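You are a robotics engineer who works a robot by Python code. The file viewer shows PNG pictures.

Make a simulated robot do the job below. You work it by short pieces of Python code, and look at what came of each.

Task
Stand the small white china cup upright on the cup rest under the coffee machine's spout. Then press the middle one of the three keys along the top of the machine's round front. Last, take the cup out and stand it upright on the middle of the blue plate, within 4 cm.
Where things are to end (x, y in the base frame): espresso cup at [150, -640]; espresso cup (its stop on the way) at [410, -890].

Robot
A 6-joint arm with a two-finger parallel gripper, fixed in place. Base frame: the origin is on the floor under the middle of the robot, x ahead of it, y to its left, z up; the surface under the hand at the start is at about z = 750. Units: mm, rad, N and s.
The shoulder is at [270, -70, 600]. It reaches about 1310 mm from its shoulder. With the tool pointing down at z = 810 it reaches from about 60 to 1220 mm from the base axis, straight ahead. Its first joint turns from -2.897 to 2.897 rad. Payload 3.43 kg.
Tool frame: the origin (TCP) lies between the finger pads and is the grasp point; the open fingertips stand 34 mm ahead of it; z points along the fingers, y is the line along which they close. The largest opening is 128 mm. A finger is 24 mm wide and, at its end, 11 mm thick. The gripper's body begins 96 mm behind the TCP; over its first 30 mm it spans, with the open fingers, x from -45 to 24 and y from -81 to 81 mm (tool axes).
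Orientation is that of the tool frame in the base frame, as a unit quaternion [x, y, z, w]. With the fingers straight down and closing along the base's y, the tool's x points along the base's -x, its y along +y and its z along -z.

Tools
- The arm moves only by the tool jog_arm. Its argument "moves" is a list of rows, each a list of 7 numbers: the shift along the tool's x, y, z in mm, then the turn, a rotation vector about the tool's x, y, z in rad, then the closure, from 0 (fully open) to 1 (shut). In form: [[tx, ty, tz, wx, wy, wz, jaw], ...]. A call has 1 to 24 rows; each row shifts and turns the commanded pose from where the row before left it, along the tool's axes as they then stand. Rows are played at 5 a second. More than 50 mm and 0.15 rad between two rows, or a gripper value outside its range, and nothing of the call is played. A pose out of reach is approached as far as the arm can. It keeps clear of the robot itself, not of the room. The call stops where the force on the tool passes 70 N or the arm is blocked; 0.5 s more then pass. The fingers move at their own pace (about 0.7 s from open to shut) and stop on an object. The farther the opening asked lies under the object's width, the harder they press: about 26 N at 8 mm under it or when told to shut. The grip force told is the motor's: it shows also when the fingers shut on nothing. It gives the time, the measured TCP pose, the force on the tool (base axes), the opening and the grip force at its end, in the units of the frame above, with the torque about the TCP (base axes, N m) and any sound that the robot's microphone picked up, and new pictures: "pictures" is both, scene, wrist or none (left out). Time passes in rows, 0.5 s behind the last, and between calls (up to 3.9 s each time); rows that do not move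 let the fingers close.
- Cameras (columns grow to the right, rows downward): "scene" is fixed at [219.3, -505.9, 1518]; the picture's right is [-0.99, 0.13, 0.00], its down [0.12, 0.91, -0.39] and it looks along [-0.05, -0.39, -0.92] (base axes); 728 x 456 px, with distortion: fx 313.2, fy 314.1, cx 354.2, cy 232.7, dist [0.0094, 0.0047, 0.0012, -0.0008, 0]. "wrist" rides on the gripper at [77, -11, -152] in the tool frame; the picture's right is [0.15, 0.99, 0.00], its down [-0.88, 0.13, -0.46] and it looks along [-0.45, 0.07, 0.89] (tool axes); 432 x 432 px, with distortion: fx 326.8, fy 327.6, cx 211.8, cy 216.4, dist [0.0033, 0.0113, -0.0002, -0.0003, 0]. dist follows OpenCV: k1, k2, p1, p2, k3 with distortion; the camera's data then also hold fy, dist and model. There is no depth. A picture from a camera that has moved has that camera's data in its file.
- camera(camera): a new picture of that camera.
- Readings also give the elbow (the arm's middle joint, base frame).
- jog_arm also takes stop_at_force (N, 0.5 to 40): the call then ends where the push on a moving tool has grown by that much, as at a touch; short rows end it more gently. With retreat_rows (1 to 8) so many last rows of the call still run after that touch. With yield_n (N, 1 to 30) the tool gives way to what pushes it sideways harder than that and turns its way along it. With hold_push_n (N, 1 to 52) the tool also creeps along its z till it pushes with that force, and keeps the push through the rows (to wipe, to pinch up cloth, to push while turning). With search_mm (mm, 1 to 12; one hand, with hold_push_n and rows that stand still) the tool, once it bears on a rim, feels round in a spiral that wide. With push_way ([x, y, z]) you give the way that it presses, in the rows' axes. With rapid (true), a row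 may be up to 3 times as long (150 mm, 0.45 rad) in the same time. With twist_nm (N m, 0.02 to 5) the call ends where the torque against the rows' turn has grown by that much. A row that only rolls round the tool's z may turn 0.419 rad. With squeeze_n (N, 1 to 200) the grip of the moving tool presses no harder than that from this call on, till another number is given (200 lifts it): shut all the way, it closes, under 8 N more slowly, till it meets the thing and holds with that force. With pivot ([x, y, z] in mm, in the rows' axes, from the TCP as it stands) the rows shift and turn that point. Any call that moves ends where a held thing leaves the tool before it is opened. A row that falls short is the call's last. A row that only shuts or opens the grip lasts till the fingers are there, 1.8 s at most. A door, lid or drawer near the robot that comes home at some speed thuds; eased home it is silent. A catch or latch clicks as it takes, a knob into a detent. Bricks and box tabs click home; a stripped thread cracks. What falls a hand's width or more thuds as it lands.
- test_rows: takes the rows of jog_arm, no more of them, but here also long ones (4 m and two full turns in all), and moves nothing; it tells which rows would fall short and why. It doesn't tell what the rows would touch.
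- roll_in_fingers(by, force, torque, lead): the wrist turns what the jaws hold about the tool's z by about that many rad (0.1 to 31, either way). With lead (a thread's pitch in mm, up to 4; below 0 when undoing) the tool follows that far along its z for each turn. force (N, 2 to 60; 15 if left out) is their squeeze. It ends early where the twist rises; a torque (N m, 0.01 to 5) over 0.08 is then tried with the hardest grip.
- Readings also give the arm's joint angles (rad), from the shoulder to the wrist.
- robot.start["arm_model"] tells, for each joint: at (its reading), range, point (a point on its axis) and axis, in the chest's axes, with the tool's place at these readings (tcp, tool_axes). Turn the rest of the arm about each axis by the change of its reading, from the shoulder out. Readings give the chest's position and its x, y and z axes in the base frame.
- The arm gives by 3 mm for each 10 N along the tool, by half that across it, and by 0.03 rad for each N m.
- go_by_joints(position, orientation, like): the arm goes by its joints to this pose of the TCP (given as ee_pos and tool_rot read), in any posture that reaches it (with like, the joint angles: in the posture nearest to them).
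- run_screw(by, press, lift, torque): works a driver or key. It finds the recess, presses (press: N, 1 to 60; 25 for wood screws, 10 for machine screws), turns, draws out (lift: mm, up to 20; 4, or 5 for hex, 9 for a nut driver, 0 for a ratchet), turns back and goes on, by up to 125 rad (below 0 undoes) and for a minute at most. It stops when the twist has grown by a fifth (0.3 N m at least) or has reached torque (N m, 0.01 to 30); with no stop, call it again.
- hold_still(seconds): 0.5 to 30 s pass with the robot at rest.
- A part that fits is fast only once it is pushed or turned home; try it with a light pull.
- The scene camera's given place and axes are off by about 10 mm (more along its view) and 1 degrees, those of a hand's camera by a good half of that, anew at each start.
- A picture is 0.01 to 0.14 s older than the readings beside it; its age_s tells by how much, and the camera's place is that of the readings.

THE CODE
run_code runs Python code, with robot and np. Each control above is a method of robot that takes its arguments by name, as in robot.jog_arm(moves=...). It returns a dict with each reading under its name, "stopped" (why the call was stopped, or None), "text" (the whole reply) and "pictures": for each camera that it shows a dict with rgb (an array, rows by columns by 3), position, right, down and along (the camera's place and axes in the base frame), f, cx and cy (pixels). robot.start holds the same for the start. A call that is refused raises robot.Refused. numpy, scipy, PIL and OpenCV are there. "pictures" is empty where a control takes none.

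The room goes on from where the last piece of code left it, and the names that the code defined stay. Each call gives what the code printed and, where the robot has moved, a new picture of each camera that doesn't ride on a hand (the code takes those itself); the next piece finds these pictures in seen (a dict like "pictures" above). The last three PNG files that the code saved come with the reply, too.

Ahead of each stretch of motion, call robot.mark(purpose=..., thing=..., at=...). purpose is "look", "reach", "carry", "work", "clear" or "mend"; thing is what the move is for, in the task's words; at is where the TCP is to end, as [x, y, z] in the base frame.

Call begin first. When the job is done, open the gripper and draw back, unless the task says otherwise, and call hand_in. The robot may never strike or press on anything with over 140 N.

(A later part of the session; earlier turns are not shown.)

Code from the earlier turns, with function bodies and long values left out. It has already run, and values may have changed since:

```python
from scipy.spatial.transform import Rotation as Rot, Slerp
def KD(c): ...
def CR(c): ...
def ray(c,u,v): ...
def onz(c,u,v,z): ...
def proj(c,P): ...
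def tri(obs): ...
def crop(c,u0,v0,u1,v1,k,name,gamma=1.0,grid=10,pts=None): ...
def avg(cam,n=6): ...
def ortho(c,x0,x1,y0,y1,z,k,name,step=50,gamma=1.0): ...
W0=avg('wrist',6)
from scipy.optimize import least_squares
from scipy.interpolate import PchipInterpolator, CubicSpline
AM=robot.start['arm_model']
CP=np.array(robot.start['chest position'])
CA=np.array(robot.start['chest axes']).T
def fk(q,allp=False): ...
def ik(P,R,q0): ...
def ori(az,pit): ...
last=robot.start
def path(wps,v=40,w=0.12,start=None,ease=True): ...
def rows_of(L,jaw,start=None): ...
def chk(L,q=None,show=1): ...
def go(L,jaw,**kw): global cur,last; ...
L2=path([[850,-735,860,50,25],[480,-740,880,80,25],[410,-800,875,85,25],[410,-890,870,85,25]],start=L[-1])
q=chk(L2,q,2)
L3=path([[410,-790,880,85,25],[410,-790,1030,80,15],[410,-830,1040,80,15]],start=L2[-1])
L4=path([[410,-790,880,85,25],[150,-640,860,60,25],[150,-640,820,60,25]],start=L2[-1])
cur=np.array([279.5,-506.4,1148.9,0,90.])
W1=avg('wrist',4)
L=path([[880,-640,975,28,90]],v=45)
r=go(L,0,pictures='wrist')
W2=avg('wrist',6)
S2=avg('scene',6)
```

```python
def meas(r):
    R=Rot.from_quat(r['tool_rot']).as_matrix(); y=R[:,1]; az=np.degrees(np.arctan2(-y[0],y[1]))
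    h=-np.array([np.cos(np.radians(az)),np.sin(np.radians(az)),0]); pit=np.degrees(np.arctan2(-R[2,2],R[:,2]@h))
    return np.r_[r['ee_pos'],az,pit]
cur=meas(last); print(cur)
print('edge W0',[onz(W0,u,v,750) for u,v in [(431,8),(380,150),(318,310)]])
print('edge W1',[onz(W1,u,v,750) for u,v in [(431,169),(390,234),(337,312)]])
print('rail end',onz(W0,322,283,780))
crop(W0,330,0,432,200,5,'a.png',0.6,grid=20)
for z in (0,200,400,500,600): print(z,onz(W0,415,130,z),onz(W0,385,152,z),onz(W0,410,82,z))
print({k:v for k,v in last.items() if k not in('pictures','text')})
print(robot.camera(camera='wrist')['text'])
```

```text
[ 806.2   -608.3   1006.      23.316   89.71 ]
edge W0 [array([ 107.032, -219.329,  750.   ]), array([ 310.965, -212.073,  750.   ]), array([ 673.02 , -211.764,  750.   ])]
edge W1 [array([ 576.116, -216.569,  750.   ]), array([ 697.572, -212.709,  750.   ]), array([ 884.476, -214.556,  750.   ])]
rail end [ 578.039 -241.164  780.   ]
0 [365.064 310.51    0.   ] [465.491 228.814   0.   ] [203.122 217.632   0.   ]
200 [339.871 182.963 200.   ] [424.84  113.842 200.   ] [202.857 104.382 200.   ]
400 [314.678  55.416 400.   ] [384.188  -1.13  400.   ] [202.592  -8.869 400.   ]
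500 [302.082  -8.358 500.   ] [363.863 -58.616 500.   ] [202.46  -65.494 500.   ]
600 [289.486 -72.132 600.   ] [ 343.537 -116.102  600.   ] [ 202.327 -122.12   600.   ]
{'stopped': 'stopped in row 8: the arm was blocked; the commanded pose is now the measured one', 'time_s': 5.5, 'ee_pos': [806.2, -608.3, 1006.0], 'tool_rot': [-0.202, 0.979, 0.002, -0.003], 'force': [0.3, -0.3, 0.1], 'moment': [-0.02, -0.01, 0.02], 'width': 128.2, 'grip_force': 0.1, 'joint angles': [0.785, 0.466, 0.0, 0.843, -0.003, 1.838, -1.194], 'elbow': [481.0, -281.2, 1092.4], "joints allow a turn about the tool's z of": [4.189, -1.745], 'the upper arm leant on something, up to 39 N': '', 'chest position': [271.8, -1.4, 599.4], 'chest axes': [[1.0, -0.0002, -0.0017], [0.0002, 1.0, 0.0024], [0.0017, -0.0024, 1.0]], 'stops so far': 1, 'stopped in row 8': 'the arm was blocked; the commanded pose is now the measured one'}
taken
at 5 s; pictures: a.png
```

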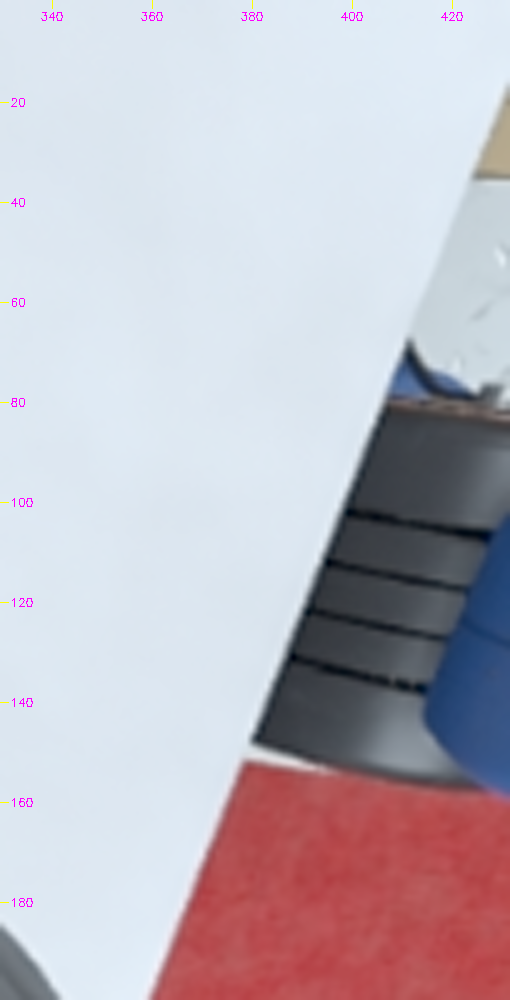

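```python
def dedge(q):
    pts=fk(q,True)[2]; a=pts[1][1:]; b=pts[3][1:]; u=(b-a)/np.linalg.norm(b-a); e=np.array([-212,750.])-a
    return -(e[0]*u[1]-e[1]*u[0])
print('now',dedge(last['joint angles']))
q0=np.array([0.7,0.4,0,1.6,-1,0.6,-1.3])
for pit in (15,22,30,40,50):
    out=[];q=q0
    for az in range(50,181,10):
        R=ori(az,pit);P=np.array([880,-735,788.])-R[:,2]*18
        q,e=ik(P,R,q);out.append('%d:%.0f'%(az,dedge(q)))
    print(pit,' '.join(out))
crop(W2,30,85,125,175,10,'a.png')
crop(W1,30,220,100,290,12,'b.png')
crop(S2,25,275,95,325,14,'c.png',1.6)
```

```text
now 71.55442422409983
15 50:47 60:62 70:73 80:81 90:86 100:90 110:91 120:91 130:89 140:85 150:79 160:70 170:60 180:47
22 50:48 60:63 70:74 80:82 90:87 100:91 110:93 120:93 130:91 140:87 150:81 160:73 170:63 180:51
30 50:49 60:63 70:73 80:81 90:87 100:90 110:92 120:93 130:91 140:88 150:82 160:75 170:65 180:53
40 50:48 60:61 70:71 80:78 90:84 100:87 110:89 120:90 130:89 140:85 150:80 160:74 170:65 180:54
50 50:45 60:57 70:66 80:73 90:78 100:81 110:83 120:84 130:83 140:80 150:75 160:69 170:62 180:53
at 5 s; pictures: a.png, b.png, c.png
```

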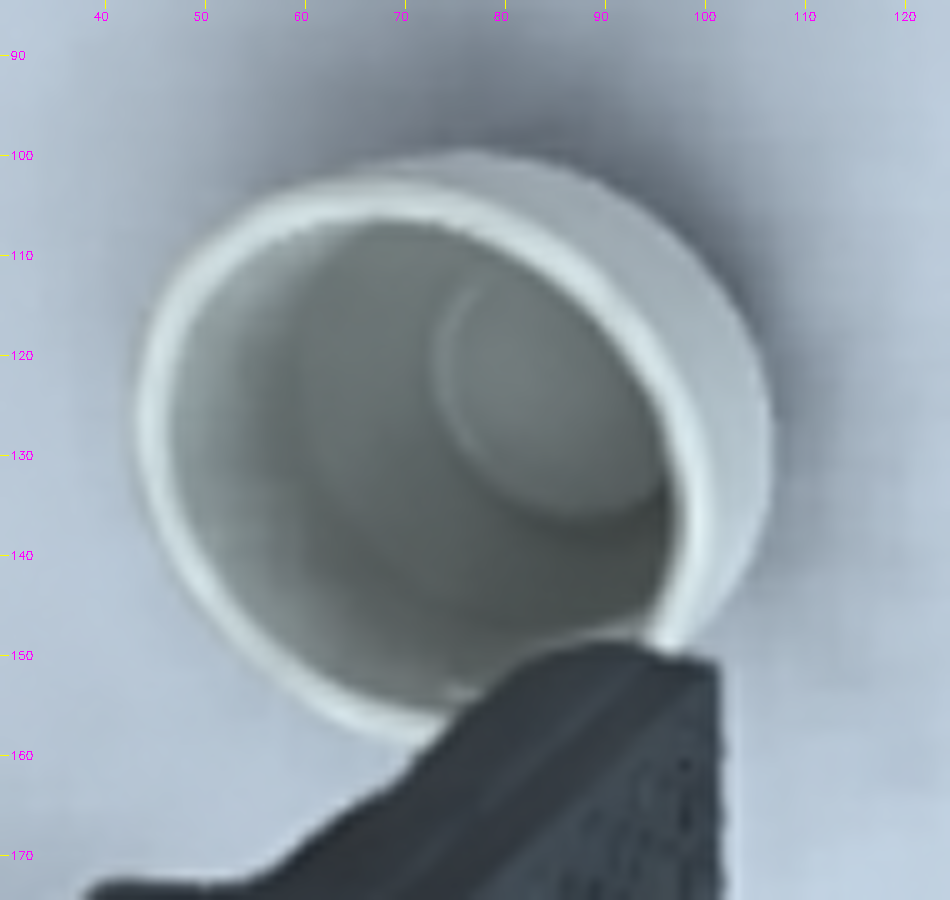

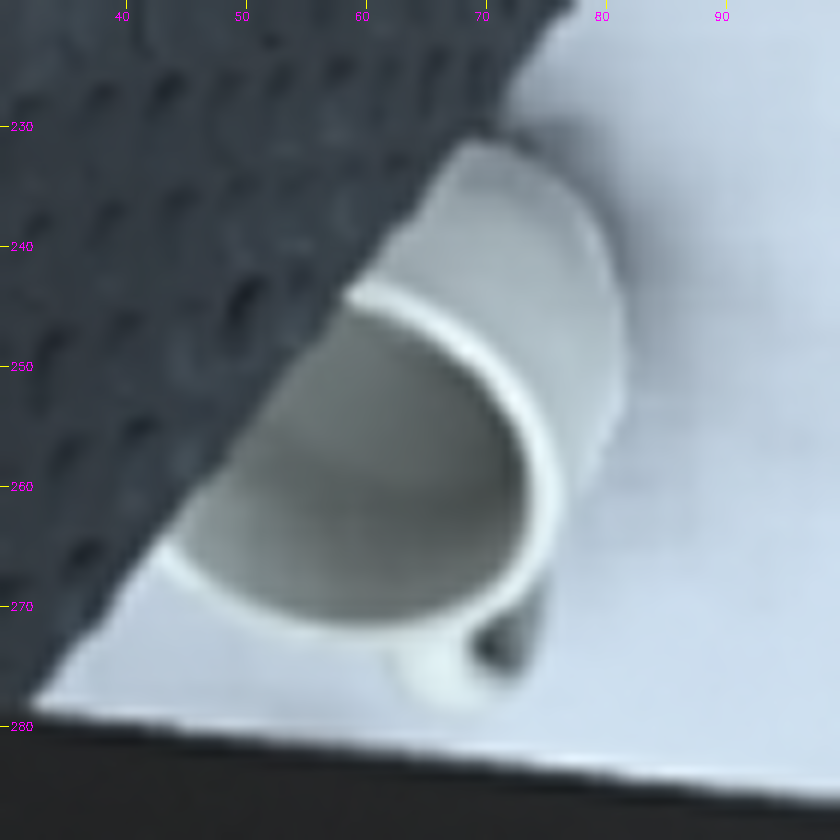

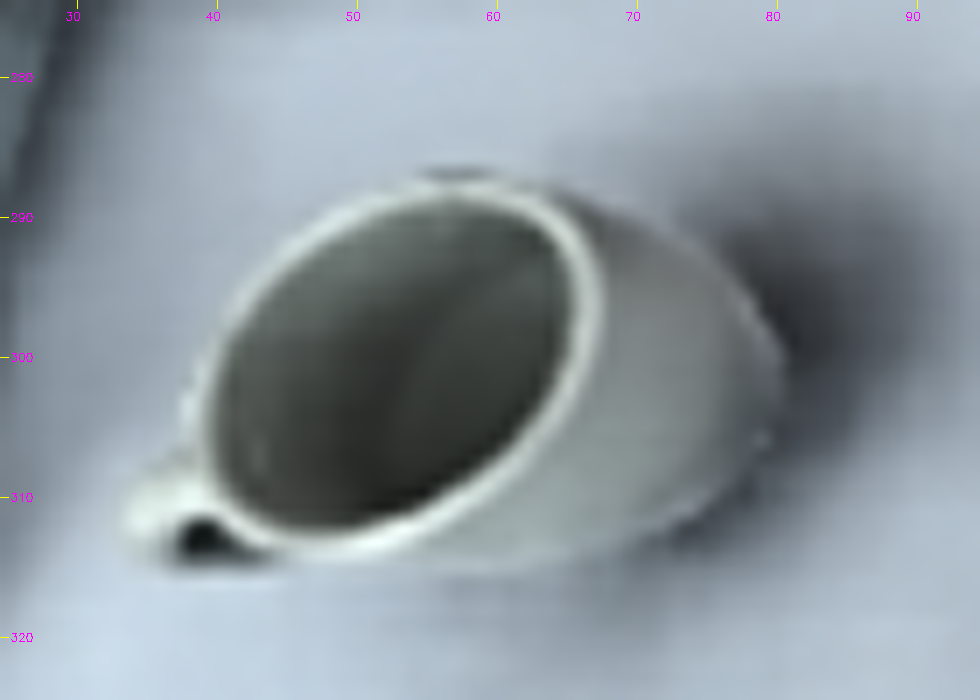

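```python
def cp(u0,v0,k,pts): return [(u0+x/k-.5,v0+y/k-.5) for x,y in pts]
rimW2=cp(30,85,10,[(152,420),(165,330),(215,255),(290,208),(380,198),(470,215),(560,265),(635,345),(682,440),(693,530),(680,600),(400,727),(320,695),(240,625),(175,525)])
rimW1=cp(30,220,12,[(370,294),(440,318),(500,372),(535,435),(545,495),(530,560),(490,603),(430,627),(370,633),(300,626),(230,602),(175,560)])
rimS=cp(25,275,14,[(455,189),(530,204),(575,245),(588,305),(565,390),(505,463),(420,520),(320,546),(240,522),(205,450),(212,370),(260,285),(350,215)])
def fitc(c,pts,z):
    P=np.array([onz(c,u,v,z) for u,v in pts]); A=np.c_[2*P[:,:2],np.ones(len(P))]; s=np.linalg.lstsq(A,(P[:,:2]**2).sum(1),rcond=None)[0]
    r=np.sqrt(s[2]+s[0]**2+s[1]**2); return np.r_[s[:2],r,np.std(np.linalg.norm(P[:,:2]-s[:2],axis=1))]
for z in (795,800,805,810,815,820): print(z,fitc(W2,rimW2,z),fitc(W1,rimW1,z),fitc(S2,rimS,z))
crop(S2,150,225,350,440,5,'a.png',1.3)
crop(W1,0,0,330,170,4,'b.png',1.3,grid=20)
crop(W0,0,30,340,310,4,'c.png',1.3,grid=20)
```

```text
795 [ 885.944 -735.259   29.033    0.175] [ 889.473 -737.555   29.307    0.388] [ 878.766 -735.528   28.526    0.364]
800 [ 883.916 -734.075   28.633    0.173] [ 885.345 -735.922   28.975    0.383] [ 874.206 -733.94    28.328    0.362]
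805 [ 881.889 -732.891   28.232    0.17 ] [ 881.218 -734.29    28.644    0.379] [ 869.645 -732.352   28.131    0.359]
810 [ 879.861 -731.708   27.832    0.168] [ 877.091 -732.658   28.313    0.375] [ 865.084 -730.764   27.934    0.357]
815 [ 877.834 -730.524   27.432    0.165] [ 872.963 -731.026   27.982    0.37 ] [ 860.524 -729.176   27.736    0.354]
820 [ 875.806 -729.34    27.031    0.163] [ 868.836 -729.393   27.651    0.366] [ 855.963 -727.588   27.539    0.352]
at 5 s; pictures: a.png, b.png, c.png
```

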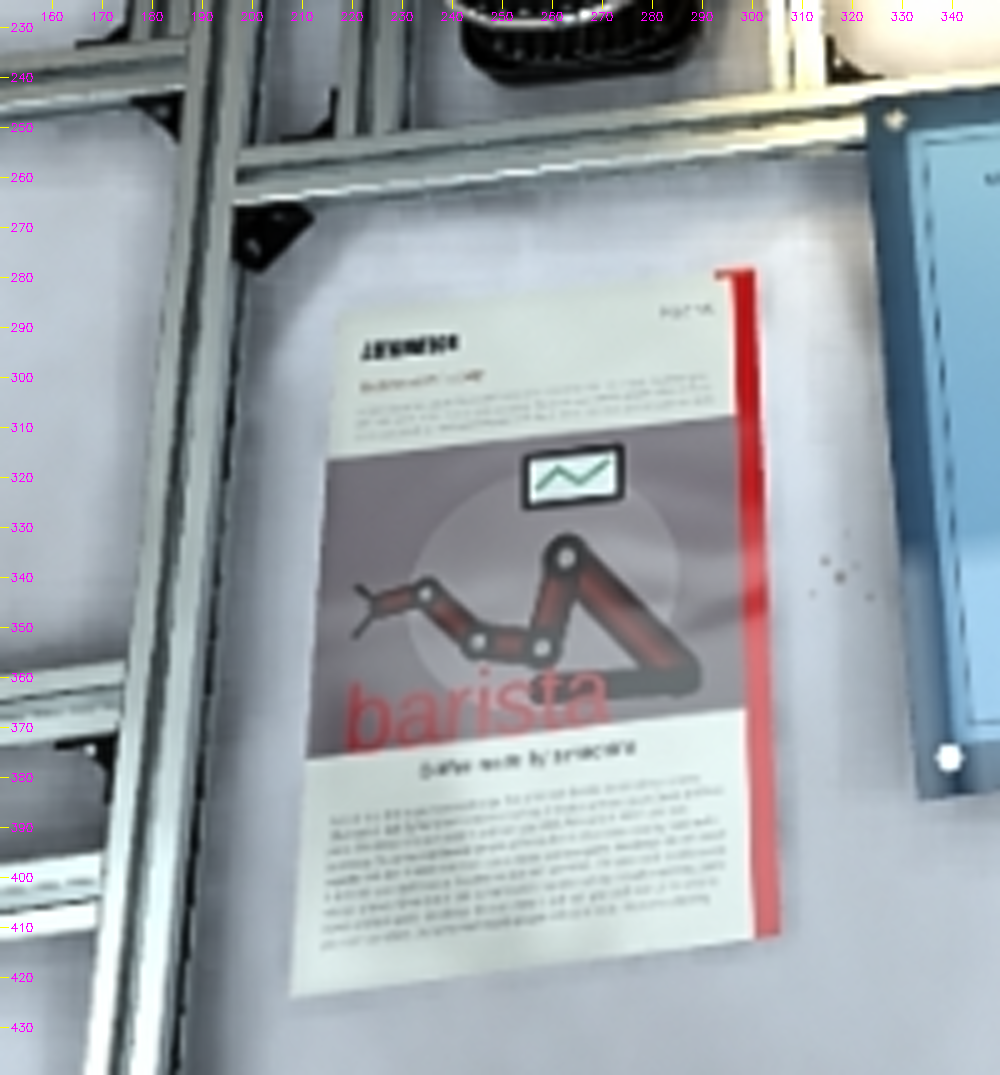

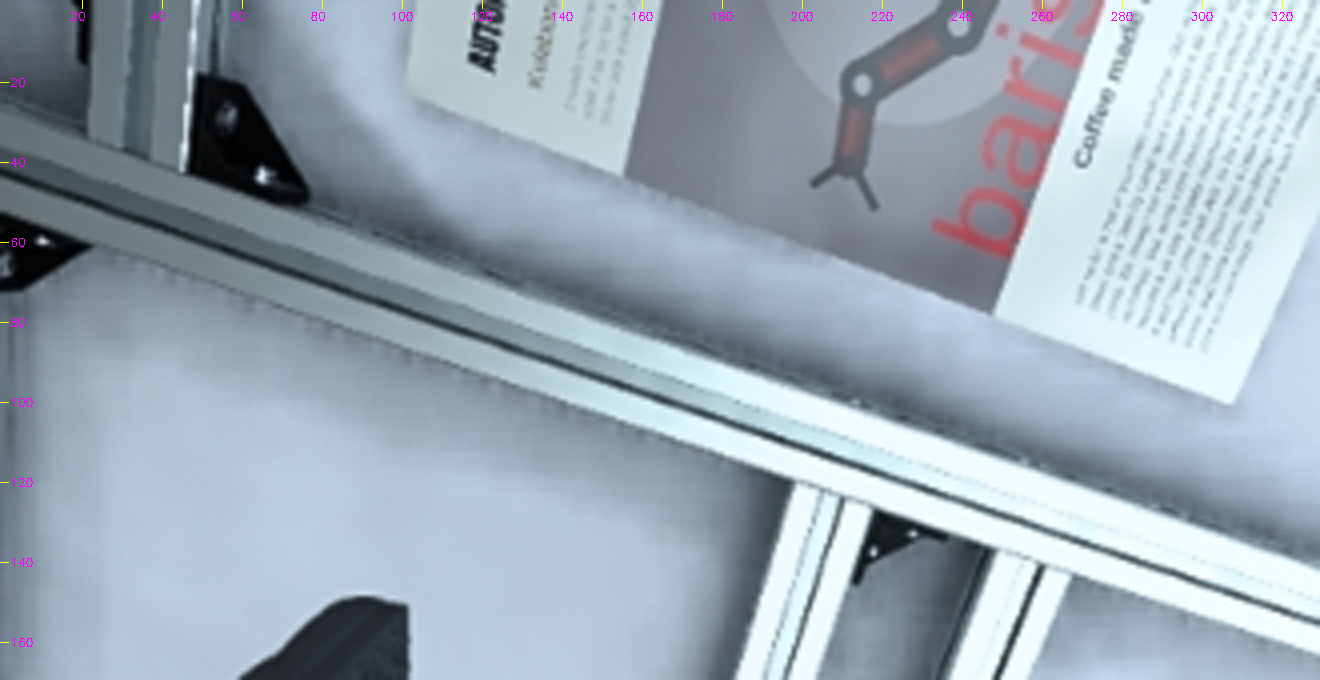

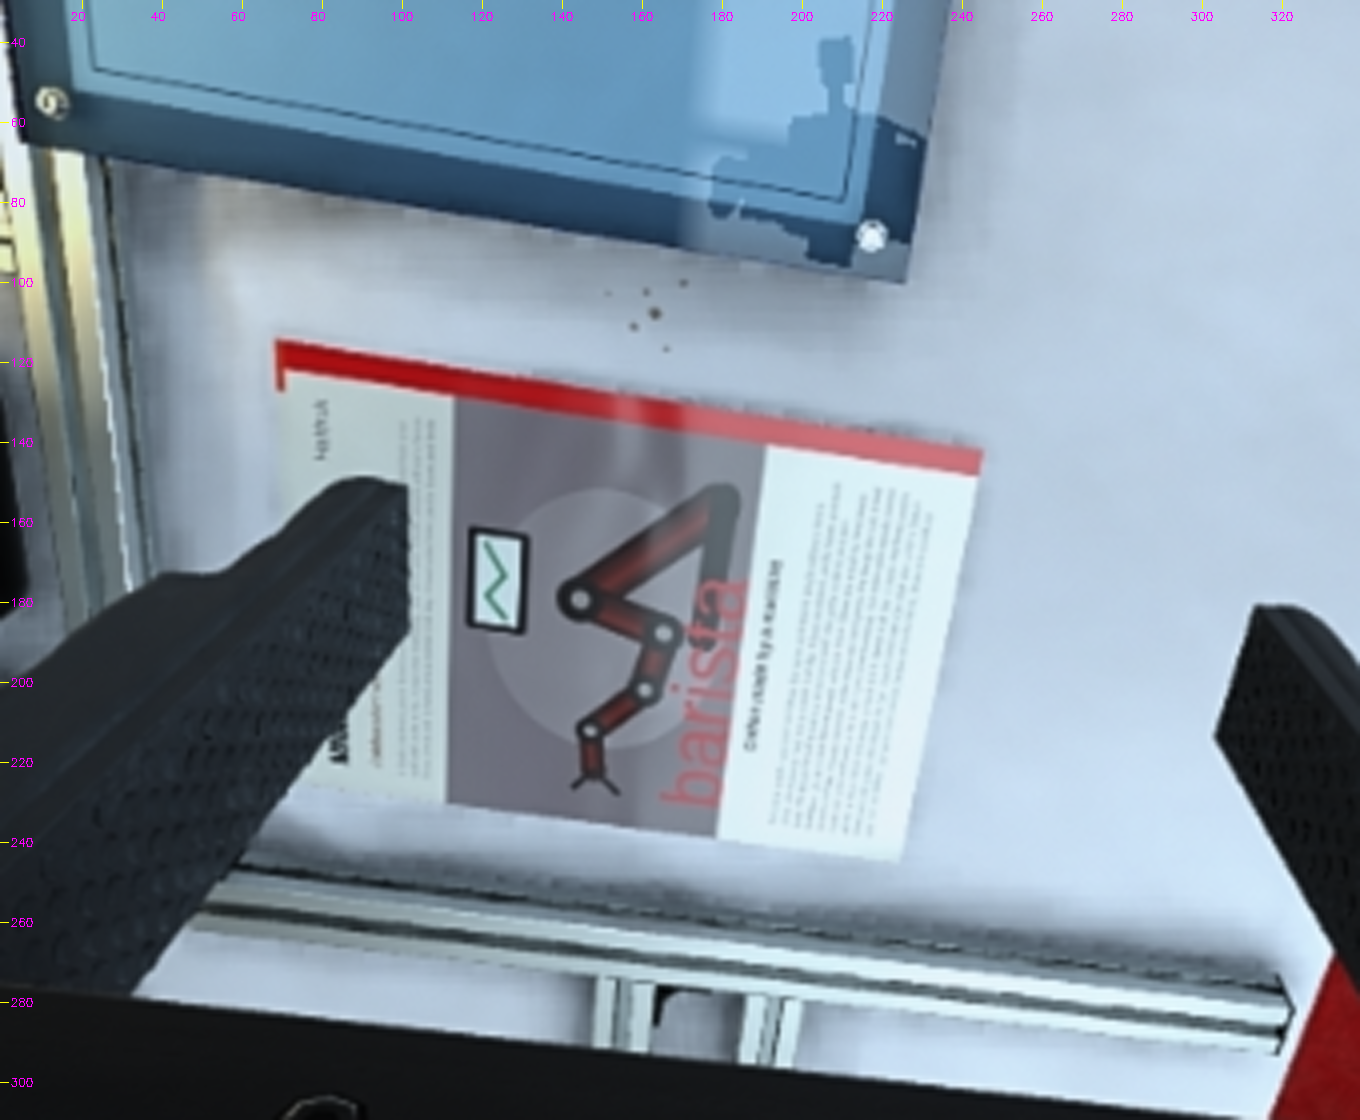

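```python
CAM={'S':S2,'W0':W0,'W1':W1,'W2':W2}
OBS={}
def add(cam,u0,v0,k,d):
    for n,(x,y) in d.items(): OBS.setdefault(n,{})[cam]=(u0+x/k-.5,v0+y/k-.5)
add('S',150,225,5,dict(p_j1=(426,594),p_j2=(478,641),p_j3=(542,648),p_j4=(566,557),p_g1=(327,461),p_g2=(307,758),p_c1=(290,997),p_c2=(780,936),p_c3=(755,268),p_dot=(840,577),b1=(895,119),b2=(948,758),r1=(117,731),r2=(101,880),r3=(95,929),r4=(233,207)))
add('W1',0,0,4,dict(p_j1=(862,85),p_j2=(959,26),p_g1=(623,176),p_g2=(993,316),p_c1=(1232,406),r1=(873,509),r3=(1072,576),r4=(188,172)))
add('W0',0,30,4,dict(p_j1=(590,731),p_j2=(645,690),p_j3=(663,634),p_j4=(580,599),p_g1=(446,802),p_g2=(717,838),p_c1=(899,862),p_c2=(984,451),p_c3=(275,339),p_dot=(655,313),b1=(52,102),b2=(872,236),r1=(655,984),r3=(802,1001)))
del OBS['r2']
RIM={'S':rimS,'W1':rimW1,'W2':rimW2}
R0=Rot.from_quat(robot.start['tool_rot']).as_matrix()
WT=dict(W0); WT['position']=np.array([77,-11,-152.]) 
# camera in the tool frame, from the readings
for c,r_ in ((W0,robot.start),(W2,last)):
    Rr=Rot.from_quat(r_['tool_rot']).as_matrix(); print(Rr.T@(c['position']-r_['ee_pos']), (Rr.T@CR(c)).T)
Rr=Rot.from_quat(last['tool_rot']).as_matrix()
WT['position']=Rr.T@(W2['position']-last['ee_pos']); WT['right'],WT['down'],WT['along']=(Rr.T@CR(W2)).T
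FT=np.array([[12,-64,34],[-12,-64,34],[12,64,34],[-12,64,34.]]); FP=np.array([(101.3,151),(102,187),(313.3,181),(303.5,213.5)])
print(proj(WT,FT)-FP)
```

```text
[  78.1  -11.7 -150.4] [[ 0.146  0.989  0.001]
 [-0.881  0.131 -0.454]
 [-0.45   0.066  0.891]]
[  78.839  -10.328 -151.257] [[ 0.146  0.989 -0.002]
 [-0.881  0.129 -0.456]
 [-0.45   0.068  0.89 ]]
[[ 2.414  9.723]
 [ 1.836 10.99 ]
 [ 2.064  9.333]
 [ 1.099 11.013]]
at 5 s; pictures: none, as the robot has not moved
```

```python
WT['position']=np.array([77,-11,-152.])
def adj(c,p):
    d=dict(c);R=CR(c); d['position']=np.array(c['position'],float)+R@p[:3]
    d['right'],d['down'],d['along']=(R@Rot.from_rotvec(p[3:]).as_matrix()).T; return d
def BA(usef=True,verbose=True,extra=None):
    names=[n for n in OBS if len(OBS[n])>1]; ws=[k for k in CAM if k!='S']
    P0=[tri([(CAM[c],*uv) for c,uv in OBS[n].items()])[0] for n in names]
    x0=np.r_[np.zeros(12),750,882,-733,804,28.3,np.zeros(6*len(ws)),np.ravel(P0)]
    o=17+6*len(ws)
    def cams(x):
        C={'S':adj(CAM['S'],x[6:12])}
        for i,k in enumerate(ws): C[k]=adj(adj(CAM[k],x[:6]),x[17+6*i:23+6*i])
        return C
    def f(x):
        C=cams(x);P=x[o:].reshape(-1,3);res=[x[:3]/4,x[3:6]/.008,x[6:9]/[8,8,12],x[9:12]/.015,[(x[12]-750)/6]]
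        for i in range(len(ws)): res+= [x[17+6*i:20+6*i]/.8,x[20+6*i:23+6*i]/.002]
        for k,c in C.items():
            ii=[i for i,n in enumerate(names) if k in OBS[n]]
            if ii: res.append(((proj(c,P[ii])-[OBS[names[i]][k] for i in ii])/.5).ravel())
        res.append([(P[i,2]-x[12])/.5 for i,n in enumerate(names) if n.startswith('p_')])
        res.append([(P[names.index('b1'),2]-P[names.index('b2'),2])/.5])
        for k,pts in RIM.items():
            Q=np.array([onz(C[k],u,v,x[15]) for u,v in pts]); dist=np.linalg.norm(C[k]['position']-x[13:16])
            res.append((np.linalg.norm(Q[:,:2]-x[13:15],axis=1)-x[16])/(dist/700))
        if usef: res.append(((proj(adj(WT,x[:6]),FT)-FP)/1.5).ravel())
        if extra: res.append(extra(dict(zip(names,P))))
        return np.concatenate(res)
    s=least_squares(f,x0,x_scale='jac',loss='soft_l1',f_scale=2); x=s.x
    sd=np.sqrt(np.diag(np.linalg.inv(s.jac.T@s.jac)))
    C=cams(x);P=dict(zip(names,x[o:].reshape(-1,3)))
    print('cost',s.cost,'wrist',x[:3],np.degrees(x[3:6]),'scene',x[6:9],np.degrees(x[9:12]));print('table,cup',x[12:17],sd[12:17])
    if verbose:
        for n in names: print(n,P[n].round(1),{k:np.round(proj(C[k],P[n])[0]-uv,1).tolist() for k,uv in OBS[n].items()})
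    return x,C,P
BA(False,False); X,C,P=BA()
ortho(C['W1'],820,960,-790,-660,795,6,'a.png',step=20,gamma=2)
ortho(C['S'],820,960,-790,-660,795,6,'b.png',step=20,gamma=2)
ortho(C['W2'],820,960,-790,-660,795,6,'c.png',step=20,gamma=2)
```

```text
cost 7.095994800935331 wrist [ 2.432 -0.088 -0.718] [-0.116  0.189 -0.007] scene [-0.792 -7.968 -5.565] [-0.011 -0.306 -0.814]
table,cup [ 745.627  881.758 -730.394  802.812   28.495] [4.106 4.394 5.009 5.795 0.361]
cost 8.942725678343017 wrist [ 1.039  3.694 -0.16 ] [-0.17   0.279 -0.044] scene [-3.916 -8.54  -6.172] [-0.077 -0.403 -0.873]
table,cup [ 746.764  885.331 -729.018  805.031   28.416] [3.02  2.486 1.988 4.538 0.331]
p_j1 [ 495.7 -594.3  746.8] {'S': [-0.0, -0.1], 'W1': [0.1, 0.1], 'W0': [0.0, -0.2]}
p_j2 [ 470.8 -570.3  746.8] {'S': [0.0, 0.1], 'W1': [-0.0, 0.0], 'W0': [-0.0, -0.1]}
p_j3 [ 441.6 -564.2  746.8] {'S': [-0.1, -0.1], 'W0': [0.1, -0.0]}
p_j4 [ 430.5 -602.8  746.8] {'S': [0.1, 0.1], 'W0': [-0.1, 0.1]}
p_g1 [ 545.3 -661.3  746.8] {'S': [0.2, -0.2], 'W1': [0.1, 0.1], 'W0': [-0.0, 0.1]}
p_g2 [ 546.  -529.3  746.7] {'S': [-0.1, 0.4], 'W1': [-0.0, -0.1], 'W0': [-0.3, 0.0]}
p_c1 [ 546.6 -437.3  746.7] {'S': [-0.2, 0.2], 'W1': [-0.1, -0.3], 'W0': [0.0, 0.1]}
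p_c2 [ 337.5 -435.8  746.8] {'S': [-0.0, -0.0], 'W0': [0.0, 0.0]}
p_c3 [ 335.7 -732.4  746.8] {'S': [0.0, 0.1], 'W0': [-0.1, 0.0]}
p_dot [ 302.2 -579.4  746.8] {'S': [0.1, -0.0], 'W0': [0.0, 0.1]}
b1 [ 257.3 -793.1  779.2] {'S': [-0.1, -0.1], 'W0': [0.0, -0.0]}
b2 [ 256.9 -497.7  779.2] {'S': [0.1, -0.2], 'W0': [0.1, 0.1]}
r1 [ 616.  -550.   776.6] {'S': [-0.0, -0.0], 'W1': [0.1, 0.1], 'W0': [-0.1, -0.1]}
r3 [ 615.7 -475.2  776.9] {'S': [-0.0, -0.3], 'W1': [-0.1, -0.0], 'W0': [0.4, 0.1]}
r4 [ 585.8 -783.7  779.8] {'S': [-0.0, -0.1], 'W1': [0.0, -0.0]}
at 5 s; pictures: a.png, b.png, c.png
```

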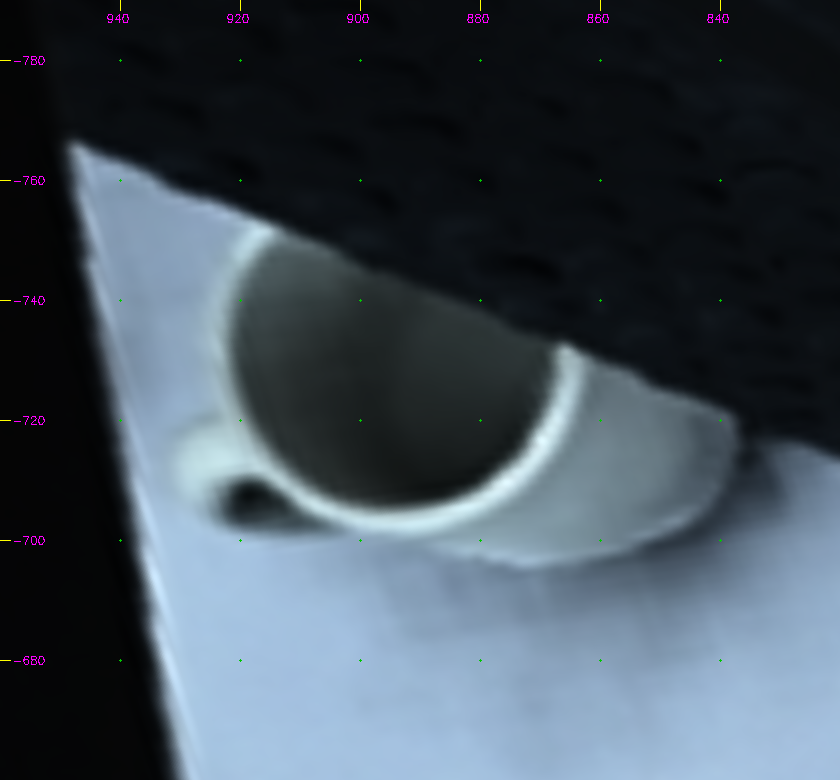

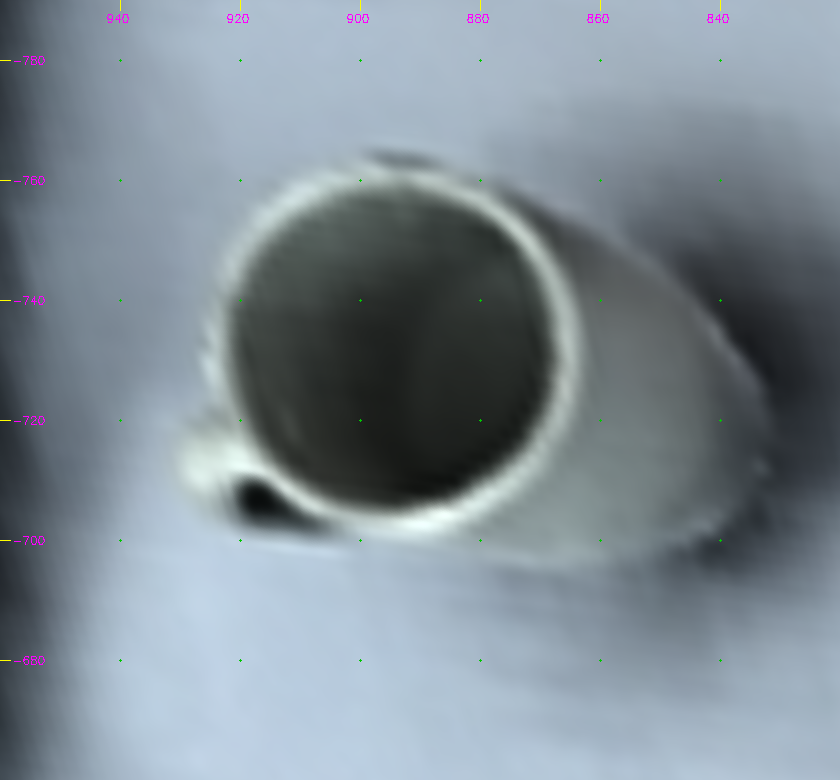

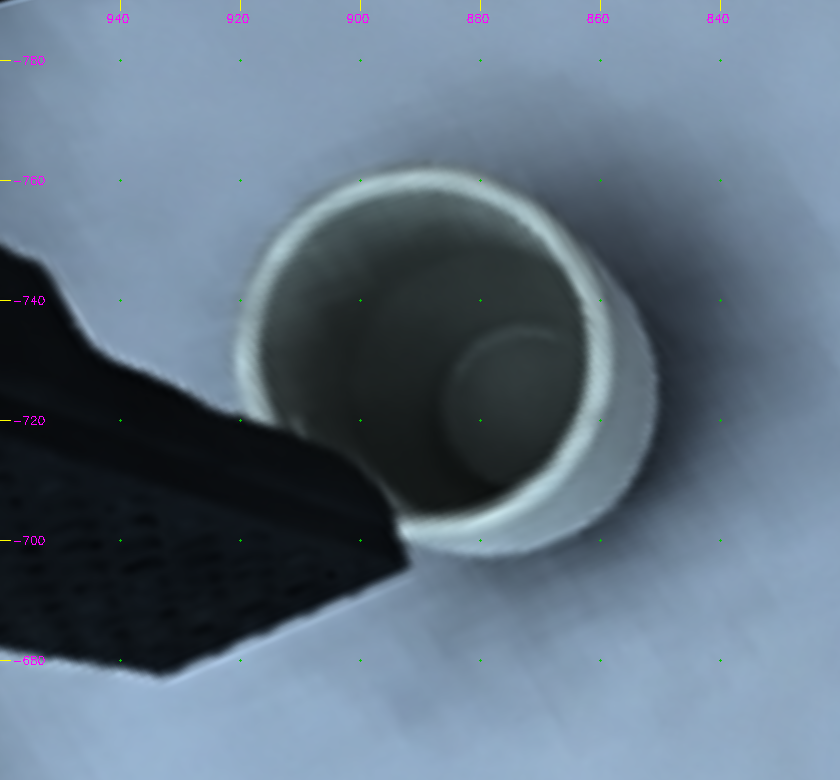

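```python
Sc=C['S']
def onx(c,u,v,x):
    d=ray(c,u,v); p=np.array(c['position'],float); return p+d*(x-p[0])/d[0]
def ony(c,u,v,y):
    d=ray(c,u,v); p=np.array(c['position'],float); return p+d*(y-p[1])/d[1]
print('tray bottom front',onz(Sc,250,241,747),onz(Sc,284,237.5,747),'cheek foot',onz(Sc,298,210,747))
for x in (405,410,415):
    print(x,'key',onx(Sc,227.8,175.3,x),'low key',onx(Sc,240,193.5,x),'head bottom',onx(Sc,243,197.5,x),'rest front',onx(Sc,259,228.5,x),'rest back',onx(Sc,259,197,x),'tray front',onx(Sc,265,236.5,x),'lever',onx(Sc,218,163,x))
print('plate',[onz(Sc,u,v,779) for u,v in [(328.5,248.3),(413,240.5),(437.5,364),(339,376)]])
print('edge',[onz(C['W0'],u,v,747) for u,v in [(431,16),(380,149),(318,310)]])
def chk(L,q=None,show=1):
    q=np.array(last['joint angles']) if q is None else q; dm=999
    for i,b in enumerate(L):
        q2,e=ik(b[:3],ori(*b[3:]),q); pts=fk(q2,True)[2]; dm=min(dm,dedge(q2))
        if i%show==0 or i==len(L)-1: print(np.round(b),np.round(q2,2),'dq %.2f'%np.abs(q2-q).max(),'e %.3f'%e,'edge %.0f'%dedge(q2),'wr',np.round(pts[5]))
        q=q2
    print(len(L),'rows, least edge distance %.1f'%dm); return q
def tcp_for(c,az,pit,ahead=21,back=0):
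    return np.r_[np.array(c,float)-ori(az,pit)[:,2]*(ahead+back),az,pit]
for pit in (25,32):
    G=tcp_for([885,-729,789],150,pit); PG=tcp_for([885,-729,789],150,pit,back=75)
    L=path([[765,-610,975,55,72],PG],v=40,w=0.135); q=chk(L,show=2); q=chk([G],q)
    M=tcp_for([410,-890,880],105,pit)
    L2=path([G+[-10,5,70,0,0],tcp_for([600,-720,885],130,pit),tcp_for([410,-760,885],108,pit),M],start=G); q=chk(L2,q,2)
```

```text
tray bottom front [ 465.271 -849.146  747.   ] [ 374.893 -849.061  747.   ] cheek foot [ 334.136 -927.659  747.   ]
405 key [ 405.    -836.233 1069.129] low key [ 405.    -836.587 1006.908] head bottom [ 405.    -837.711  989.586] rest front [ 405.    -820.955  877.606] rest back [ 405.    -901.555  879.632] tray front [ 405.    -822.722  825.872] lever [ 405.    -831.976 1110.415]
410 key [ 410.    -845.121 1056.584] low key [ 410.    -845.485  992.659] head bottom [ 410.    -846.64   974.862] rest front [ 410.    -829.425  859.815] rest back [ 410.    -912.233  861.896] tray front [ 410.    -831.241  806.663] lever [ 410.    -840.748 1099.002]
415 key [ 415.    -854.009 1044.04 ] low key [ 415.    -854.383  978.41 ] head bottom [ 415.    -855.569  960.138] rest front [ 415.    -837.895  842.024] rest back [ 415.    -922.911  844.16 ] tray front [ 415.    -839.759  787.454] lever [ 415.    -849.52  1087.588]
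plate [array([ 257.073, -792.91 ,  779.   ]), array([  39.697, -789.926,  779.   ]), array([  40.114, -497.295,  779.   ]), array([ 257.488, -497.578,  779.   ])]
edge [array([ 119.087, -207.158,  747.   ]), array([ 314.723, -204.007,  747.   ]), array([ 684.012, -201.241,  747.   ])]
[ 800. -608. 1003.   27.   88.] [ 0.78  0.47  0.    0.86 -0.04  1.83 -1.25] dq 0.06 e 0.000 edge 72 wr [ 809. -604. 1254.]
[ 778. -609.  991.   40.   80.] [ 0.76  0.42  0.    0.97 -0.17  1.77 -1.48] dq 0.11 e 0.000 edge 81 wr [ 810. -582. 1239.]
[ 765. -610.  978.   53.   73.] [ 0.73  0.36  0.    1.1  -0.29  1.65 -1.68] dq 0.09 e 0.000 edge 91 wr [ 809. -552. 1218.]
[ 765. -612.  962.   66.   66.] [ 0.7   0.3   0.    1.24 -0.4   1.49 -1.84] dq 0.09 e 0.000 edge 100 wr [ 806. -520. 1192.]
[ 766. -617.  945.   79.   59.] [ 0.68  0.24  0.    1.39 -0.49  1.27 -1.98] dq 0.11 e 0.000 edge 109 wr [ 790. -492. 1161.]
[ 768. -626.  926.   93.   53.] [ 0.69  0.18  0.    1.54 -0.56  1.02 -2.1 ] dq 0.13 e 0.000 edge 115 wr [ 761. -473. 1125.]
[ 772. -636.  906.  106.   46.] [ 0.72  0.13  0.    1.68 -0.6   0.73 -2.24] dq 0.15 e 0.000 edge 120 wr [ 724. -468. 1086.]
[ 779. -649.  884.  119.   39.] [ 0.78  0.11  0.    1.8  -0.54  0.42 -2.46] dq 0.16 e 0.000 edge 121 wr [ 684. -480. 1043.]
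[ 790. -664.  861.  133.   33.] [ 0.86  0.13  0.    1.88  0.26  0.14 -3.42] dq 0.71 e 0.000 edge 117 wr [ 646. -510.  997.]
[ 805. -681.  836.  147.   27.] [ 0.95  0.19  0.    1.9   1.66  0.33 -4.98] dq 0.42 e 0.000 edge 105 wr [ 618. -557.  948.]
[ 810. -685.  830.  150.   25.] [ 0.97  0.22  0.    1.9   1.72  0.41 -5.08] dq 0.10 e 0.000 edge 101 wr [ 613. -572.  936.]
20 rows, least edge distance 72.0
[ 869. -719.  798.  150.   25.] [ 0.93  0.34  0.    1.79  1.8   0.38 -5.14] dq 0.12 e 0.000 edge 84 wr [ 671. -606.  904.]
1 rows, least edge distance 83.8
[ 868. -718.  817.  150.   25.] [ 0.93  0.32  0.    1.77  1.71  0.37 -5.04] dq 0.10 e 0.000 edge 87 wr [ 671. -604.  923.]
[ 834. -712.  877.  149.   25.] [ 0.96  0.24  0.    1.76  1.46  0.38 -4.78] dq 0.07 e 0.000 edge 98 wr [ 639. -594.  983.]
[ 756. -709.  887.  144.   25.] [ 1.03  0.15  0.    1.86  1.49  0.36 -4.8 ] dq 0.05 e 0.000 edge 111 wr [ 573. -574.  993.]
[ 678. -706.  892.  138.   25.] [ 1.11  0.06  0.    1.96  1.52  0.34 -4.82] dq 0.04 e 0.000 edge 122 wr [ 510. -553.  998.]
[ 600. -705.  894.  131.   25.] [ 1.2  -0.01  0.    2.03  1.54  0.31 -4.84] dq 0.05 e 0.000 edge 132 wr [ 450. -534. 1000.]
[ 521. -709.  894.  123.   25.] [ 1.3  -0.06  0.    2.09  1.57  0.28 -4.84] dq 0.05 e 0.000 edge 140 wr [ 397. -519. 1000.]
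[ 444. -722.  894.  114.   25.] [ 1.39 -0.09  0.    2.11  1.6   0.22 -4.85] dq 0.05 e 0.000 edge 144 wr [ 351. -514. 1000.]
[ 404. -774.  893.  106.   25.] [ 1.43 -0.02  0.    2.05  1.68  0.13 -4.89] dq 0.06 e 0.000 edge 133 wr [ 340. -555.  999.]
[ 405. -852.  890.  105.   25.] [ 1.44  0.11  0.    1.9   1.59  0.12 -4.79] dq 0.08 e 0.000 edge 112 wr [ 346. -632.  996.]
[ 405. -872.  889.  105.   25.] [ 1.44  0.14  0.    1.86  1.53  0.12 -4.73] dq 0.06 e 0.000 edge 106 wr [ 346. -652.  995.]
18 rows, least edge distance 86.5
[ 800. -608. 1003.   26.   88.] [ 0.78  0.47  0.    0.86 -0.04  1.83 -1.25] dq 0.06 e 0.000 edge 72 wr [ 809. -604. 1254.]
[ 778. -609.  992.   39.   80.] [ 0.76  0.42  0.    0.96 -0.17  1.78 -1.48] dq 0.11 e 0.000 edge 81 wr [ 811. -582. 1239.]
[ 766. -610.  978.   52.   73.] [ 0.73  0.36  0.    1.09 -0.29  1.66 -1.67] dq 0.09 e 0.000 edge 90 wr [ 809. -553. 1219.]
[ 765. -612.  963.   65.   67.] [ 0.7   0.31  0.    1.23 -0.39  1.5  -1.83] dq 0.09 e 0.000 edge 99 wr [ 806. -523. 1194.]
[ 766. -617.  947.   79.   61.] [ 0.69  0.25  0.    1.37 -0.47  1.3  -1.98] dq 0.11 e 0.000 edge 107 wr [ 790. -497. 1166.]
[ 768. -626.  929.   92.   55.] [ 0.69  0.19  0.    1.51 -0.52  1.06 -2.13] dq 0.12 e 0.000 edge 114 wr [ 763. -481. 1134.]
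[ 773. -637.  910.  105.   49.] [ 0.73  0.15  0.    1.64 -0.53  0.8  -2.3 ] dq 0.14 e 0.000 edge 118 wr [ 729. -478. 1099.]
[ 781. -651.  890.  119.   43.] [ 0.78  0.13  0.    1.74 -0.42  0.52 -2.58] dq 0.16 e 0.000 edge 119 wr [ 692. -491. 1062.]
[ 793. -666.  869.  133.   38.] [ 0.86  0.14  0.    1.8   0.09  0.29 -3.25] dq 0.43 e 0.000 edge 115 wr [ 659. -521. 1023.]
[ 809. -684.  846.  147.   33.] [ 0.94  0.2   0.    1.82  1.08  0.34 -4.39] dq 0.52 e 0.000 edge 105 wr [ 634. -568.  983.]
[ 814. -688.  840.  150.   32.] [ 0.96  0.22  0.    1.81  1.21  0.39 -4.57] dq 0.17 e 0.000 edge 101 wr [ 630. -582.  973.]
20 rows, least edge distance 71.9
[ 870. -720.  800.  150.   32.] [ 0.92  0.34  0.    1.72  1.28  0.35 -4.63] dq 0.12 e 0.000 edge 84 wr [ 685. -614.  933.]
1 rows, least edge distance 83.9
[ 869. -719.  820.  150.   32.] [ 0.92  0.33  0.    1.7   1.19  0.36 -4.53] dq 0.10 e 0.000 edge 86 wr [ 685. -612.  953.]
[ 835. -713.  880.  149.   32.] [ 0.95  0.25  0.    1.69  0.99  0.41 -4.32] dq 0.05 e 0.000 edge 97 wr [ 653. -603. 1012.]
[ 757. -709.  890.  144.   32.] [ 1.02  0.15  0.    1.79  0.99  0.39 -4.31] dq 0.05 e 0.000 edge 110 wr [ 586. -583. 1023.]
[ 679. -707.  894.  138.   32.] [ 1.1   0.07  0.    1.88  0.99  0.37 -4.3 ] dq 0.04 e 0.000 edge 121 wr [ 521. -564. 1027.]
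[ 600. -706.  896.  131.   32.] [ 1.19 -0.    0.    1.96  0.98  0.34 -4.28] dq 0.05 e 0.000 edge 131 wr [ 460. -546. 1029.]
[ 522. -710.  896.  123.   32.] [ 1.29 -0.05  0.    2.02  0.94  0.31 -4.22] dq 0.05 e 0.000 edge 139 wr [ 405. -532. 1029.]
[ 444. -723.  896.  114.   32.] [ 1.38 -0.08  0.    2.04  0.85  0.27 -4.1 ] dq 0.07 e 0.000 edge 142 wr [ 357. -528. 1029.]
[ 405. -775.  895.  106.   32.] [ 1.42 -0.01  0.    1.97  0.6   0.21 -3.81] dq 0.16 e 0.000 edge 132 wr [ 345. -570. 1028.]
[ 405. -853.  892.  105.   32.] [ 1.43  0.12  0.    1.83  0.53  0.21 -3.73] dq 0.08 e 0.000 edge 110 wr [ 350. -648. 1025.]
[ 405. -873.  891.  105.   32.] [ 1.44  0.15  0.    1.79  0.52  0.22 -3.72] dq 0.04 e 0.000 edge 104 wr [ 350. -667. 1024.]
18 rows, least edge distance 86.3
at 5 s; pictures: none, as the robot has not moved
```

```python
PIT=25
PG=tcp_for([885,-729,789],151,PIT,back=85)
qg,e=ik(PG[:3],ori(*PG[3:]),[0.97,0.22,0,1.9,-1.42,-0.41,-1.94]); print(PG,qg,e)
qa=np.array(last['joint angles'])
for t in np.linspace(0,1,11):
    q=qa+(qg-qa)*t; p,R,pts=fk(q,True)
    tips=[p+R@[sx*12,sy*75,34] for sx in(-1,1) for sy in(-1,1)]
    print(round(t,1),p.round(),'edge %.0f'%dedge(q),'lowest tip',min(tips,key=lambda a:a[2]).round(),'cam',(p+R@[77,-11,-152]).round())
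print(robot.test_rows(moves=rows_of([PG],0))['text'])
```

```text
[ 800.976 -682.425  833.798  151.      25.   ] [ 0.987  0.205  0.     1.904 -1.456 -0.436 -1.915] 9.943031737991218e-16
0.0 [ 804. -604. 1009.] edge 72 lowest tip [ 844. -668.  975.] cam [ 738. -645. 1162.]
0.1 [ 791. -666.  985.] edge 74 lowest tip [ 770. -601.  937.] cam [ 728. -677. 1143.]
0.2 [ 775. -723.  970.] edge 77 lowest tip [ 747. -671.  911.] cam [ 717. -706. 1130.]
0.3 [ 761. -771.  962.] edge 80 lowest tip [ 724. -735.  897.] cam [ 708. -729. 1120.]
0.4 [ 752. -808.  960.] edge 83 lowest tip [ 706. -791.  892.] cam [ 704. -745. 1111.]
0.5 [ 751. -830.  957.] edge 86 lowest tip [ 698. -833.  893.] cam [ 704. -752. 1101.]
0.6 [ 759. -836.  950.] edge 89 lowest tip [ 703. -859.  893.] cam [ 708. -748. 1087.]
0.7 [ 772. -825.  935.] edge 93 lowest tip [ 718. -867.  887.] cam [ 715. -733. 1066.]
0.8 [ 787. -796.  909.] edge 96 lowest tip [ 741. -854.  872.] cam [ 720. -706. 1039.]
0.9 [ 799. -748.  875.] edge 99 lowest tip [ 766. -818.  845.] cam [ 721. -669. 1005.]
1.0 [ 801. -682.  834.] edge 103 lowest tip [ 787. -761.  809.] cam [ 714. -622.  968.]
would fall short: row 1 (row 1: joint 6 at its end (1 is at the shoulder); short by 42.0 mm and 0.541 rad; another posture of the arm reaches the last pose)
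at 5 s; pictures: scene
```

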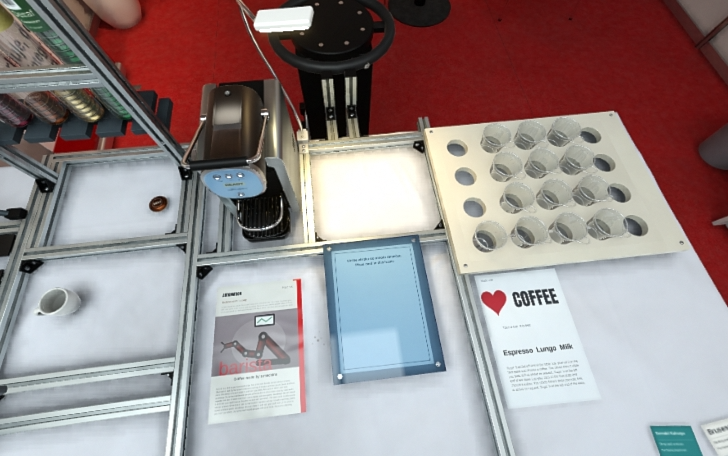

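```python
def rows_pose(poses,jaw,p0,R0):
    rows=[];J=np.broadcast_to(jaw,len(poses))
    for (p,R),j in zip(poses,J):
        rows.append([*map(float,R0.T@(p-p0)),*map(float,Rot.from_matrix(R0.T@R).as_rotvec()),float(j)]);p0,R0=p,R
    return rows
pm=np.array(last['ee_pos']);Rm=Rot.from_quat(last['tool_rot']).as_matrix()
pa,Ra=fk(qa); dR=Rot.from_matrix(Rm@Ra.T).as_rotvec(); print(pm-pa,dR)
n=22; wt=np.ones(n); wt[[0,-1]]=.4; wt[[1,-2]]=.8; T=np.cumsum(wt)/wt.sum()
poses=[];q=qa.copy()
for t in T:
    pt=pa+(PG[:3]-pa)*t+np.array([-20,20,0])*np.sin(np.pi*t**.7)*(1-t)
    qq=qa+(qg-qa)*t; qq[4]=qa[4]+(qg[4]-qa[4])*(1-(1-t)**1.5)
    def f(x):
        z=qq.copy();z[[0,1,3,6]]=x;p,R=fk(z);return np.r_[(p-pt)/300,R[2,1]-Ra[2,1]*(1-t)]
    qq[[0,1,3,6]]=least_squares(f,q[[0,1,3,6]]).x; q=qq; p,R=fk(q)
    R=Rot.from_matrix(R).as_matrix()
    poses.append((p+(pm-pa)*(1-t),Rot.from_rotvec(dR*(1-t)).as_matrix()@R))
    print(meas({'ee_pos':poses[-1][0],'tool_rot':Rot.from_matrix(poses[-1][1]).as_quat()}).round(),q.round(2),'edge %.0f'%dedge(q))
rows=rows_pose(poses,0,pm,Rm); A=np.array(rows); print(np.linalg.norm(A[:,3:6],axis=1).max())
print(robot.test_rows(moves=rows)['text'])
```

```text
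[ 2.339 -3.928 -3.318] [ 0.001  0.001 -0.001]
[ 802. -606. 1003.   68.   87.] [ 0.77  0.44  0.    0.9  -0.05  1.79 -1.96] edge 77
[ 798. -605.  996.   73.   82.] [ 0.75  0.4   0.    0.98 -0.13  1.7  -2.04] edge 85
[ 795. -605.  987.   76.   75.] [ 0.72  0.35  0.    1.08 -0.23  1.59 -2.06] edge 93
[ 793. -607.  979.   78.   69.] [ 0.69  0.31  0.    1.18 -0.33  1.48 -2.05] edge 100
[ 791. -610.  971.   81.   62.] [ 0.66  0.27  0.    1.27 -0.43  1.37 -2.04] edge 105
[ 791. -613.  962.   84.   57.] [ 0.65  0.24  0.    1.36 -0.52  1.26 -2.02] edge 110
[ 791. -617.  954.   87.   51.] [ 0.63  0.21  0.    1.45 -0.61  1.15 -1.99] edge 114
[ 791. -622.  945.   91.   46.] [ 0.63  0.19  0.    1.53 -0.7   1.04 -1.97] edge 117
[ 792. -626.  937.   95.   42.] [ 0.63  0.17  0.    1.6  -0.78  0.92 -1.94] edge 119
[ 793. -631.  928.   99.   38.] [ 0.64  0.15  0.    1.67 -0.86  0.81 -1.91] edge 121
[ 794. -636.  920.  103.   35.] [ 0.65  0.13  0.    1.72 -0.94  0.7  -1.88] edge 122
[ 795. -641.  911.  107.   33.] [ 0.67  0.12  0.    1.77 -1.02  0.59 -1.86] edge 122
[ 797. -646.  903.  112.   31.] [ 0.7   0.11  0.    1.82 -1.09  0.48 -1.84] edge 122
[ 798. -651.  895.  116.   29.] [ 0.73  0.11  0.    1.85 -1.15  0.37 -1.82] edge 122
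[ 799. -656.  886.  121.   28.] [ 0.76  0.11  0.    1.88 -1.21  0.26 -1.81] edge 121
[ 799. -661.  878.  125.   28.] [ 0.8   0.12  0.    1.9  -1.27  0.14 -1.8 ] edge 120
[ 800. -665.  869.  130.   27.] [ 0.83  0.13  0.    1.91 -1.32  0.03 -1.81] edge 118
[ 801. -670.  861.  135.   27.] [ 0.87  0.14  0.    1.91 -1.37 -0.08 -1.82] edge 115
[ 801. -674.  852.  140.   26.] [ 0.91  0.16  0.    1.92 -1.4  -0.19 -1.83] edge 112
[ 801. -678.  844.  145.   26.] [ 0.94  0.18  0.    1.91 -1.43 -0.3  -1.86] edge 108
[ 801. -681.  837.  149.   25.] [ 0.97  0.19  0.    1.91 -1.45 -0.39 -1.89] edge 105
[ 801. -682.  834.  151.   25.] [ 0.99  0.2   0.    1.9  -1.46 -0.44 -1.91] edge 103
0.7744416932927295
every row is in reach
at 5 s; pictures: scene
```

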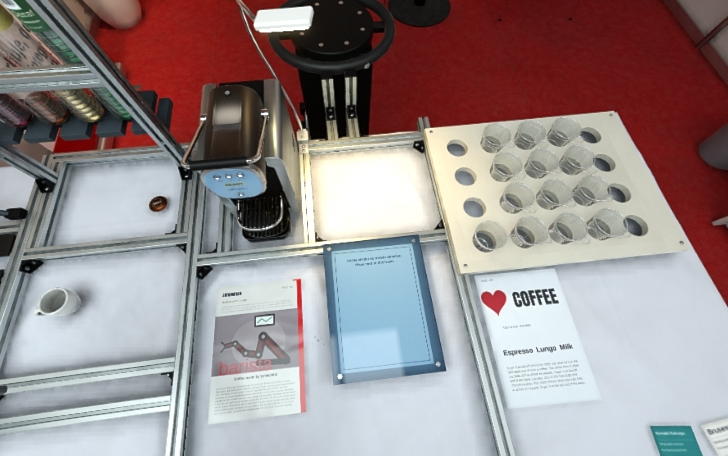

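```python
n=24; wt=np.ones(n); wt[[0,-1]]=.4; wt[[1,-2]]=.8; T=np.cumsum(wt)/wt.sum()
poses=[];q=qa.copy();ed=[]
for t in T:
    pt=pa+(PG[:3]-pa)*t+np.array([-20,20,0])*np.sin(np.pi*t**.7)*(1-t)
    qq=qa+(qg-qa)*t; qq[4]=qa[4]+(qg[4]-qa[4])*(1-(1-t)**1.5); qq[6]=qa[6]+(qg[6]-qa[6])*(1-(1-t)**1.4)
    def f(x):
        z=qq.copy();z[[0,1,3]]=x;return fk(z)[0]-pt
    qq[[0,1,3]]=least_squares(f,q[[0,1,3]]).x; q=qq; p,R=fk(q); R=Rot.from_matrix(R).as_matrix()
    poses.append((p+(pm-pa)*(1-t),Rot.from_rotvec(dR*(1-t)).as_matrix()@R)); ed.append(round(dedge(q)))
rows=rows_pose(poses,0,pm,Rm); A=np.array(rows); mx=np.linalg.norm(A[:,3:6],axis=1).max()
low=[round(min((p+R@[sx*12,sy*75,34])[2] for sx in(-1,1) for sy in(-1,1))) for p,R in poses]
tx=robot.test_rows(moves=rows)['text']; print(mx,ed,low,tx)
assert mx<.15 and 'every row' in tx and min(low)>800 and ed[0]>73
robot.mark(purpose='reach',thing='small white china cup',at=[868,-720,798])
last=robot.jog_arm(moves=rows); print(last['text']); cur=PG.copy(); print(meas(last),PG)
W3=avg('wrist',6); crop(W3,0,0,432,432,2,'w.png',grid=50)
```

```text
0.1387496203450291 [76, 84, 91, 98, 103, 108, 112, 115, 117, 119, 121, 122, 122, 122, 122, 121, 120, 119, 117, 114, 111, 108, 105, 103] [967, 955, 942, 930, 919, 910, 902, 895, 889, 885, 880, 876, 872, 868, 864, 859, 854, 846, 838, 829, 822, 815, 810, 809] every row is in reach
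time_s: 10.7
ee_pos: [800.1, -680.6, 835.5]
tool_rot: [0.817, -0.211, 0.52, 0.134]
force: [0.3, -0.3, -0.1]
moment: [-0.02, 0.05, 0.0]
width: 128.2
grip_force: 0.1
joint angles: [0.988, 0.195, 0.0, 1.908, -1.463, -0.435, -1.908]
elbow: [354.4, -200.2, 1150.6]
joints allow a turn about the tool's z of: [4.887, -1.047]
chest position: [271.5, -0.9, 599.5]
chest axes: [[1.0, 0.0, -0.0015], [0.0, 1.0, 0.0021], [0.0015, -0.0021, 1.0]]
stops so far: 1
[ 800.1   -680.6    835.5    151.056   25.056] [ 800.976 -682.425  833.798  151.      25.   ]
at 11 s; pictures: scene, w.png
```

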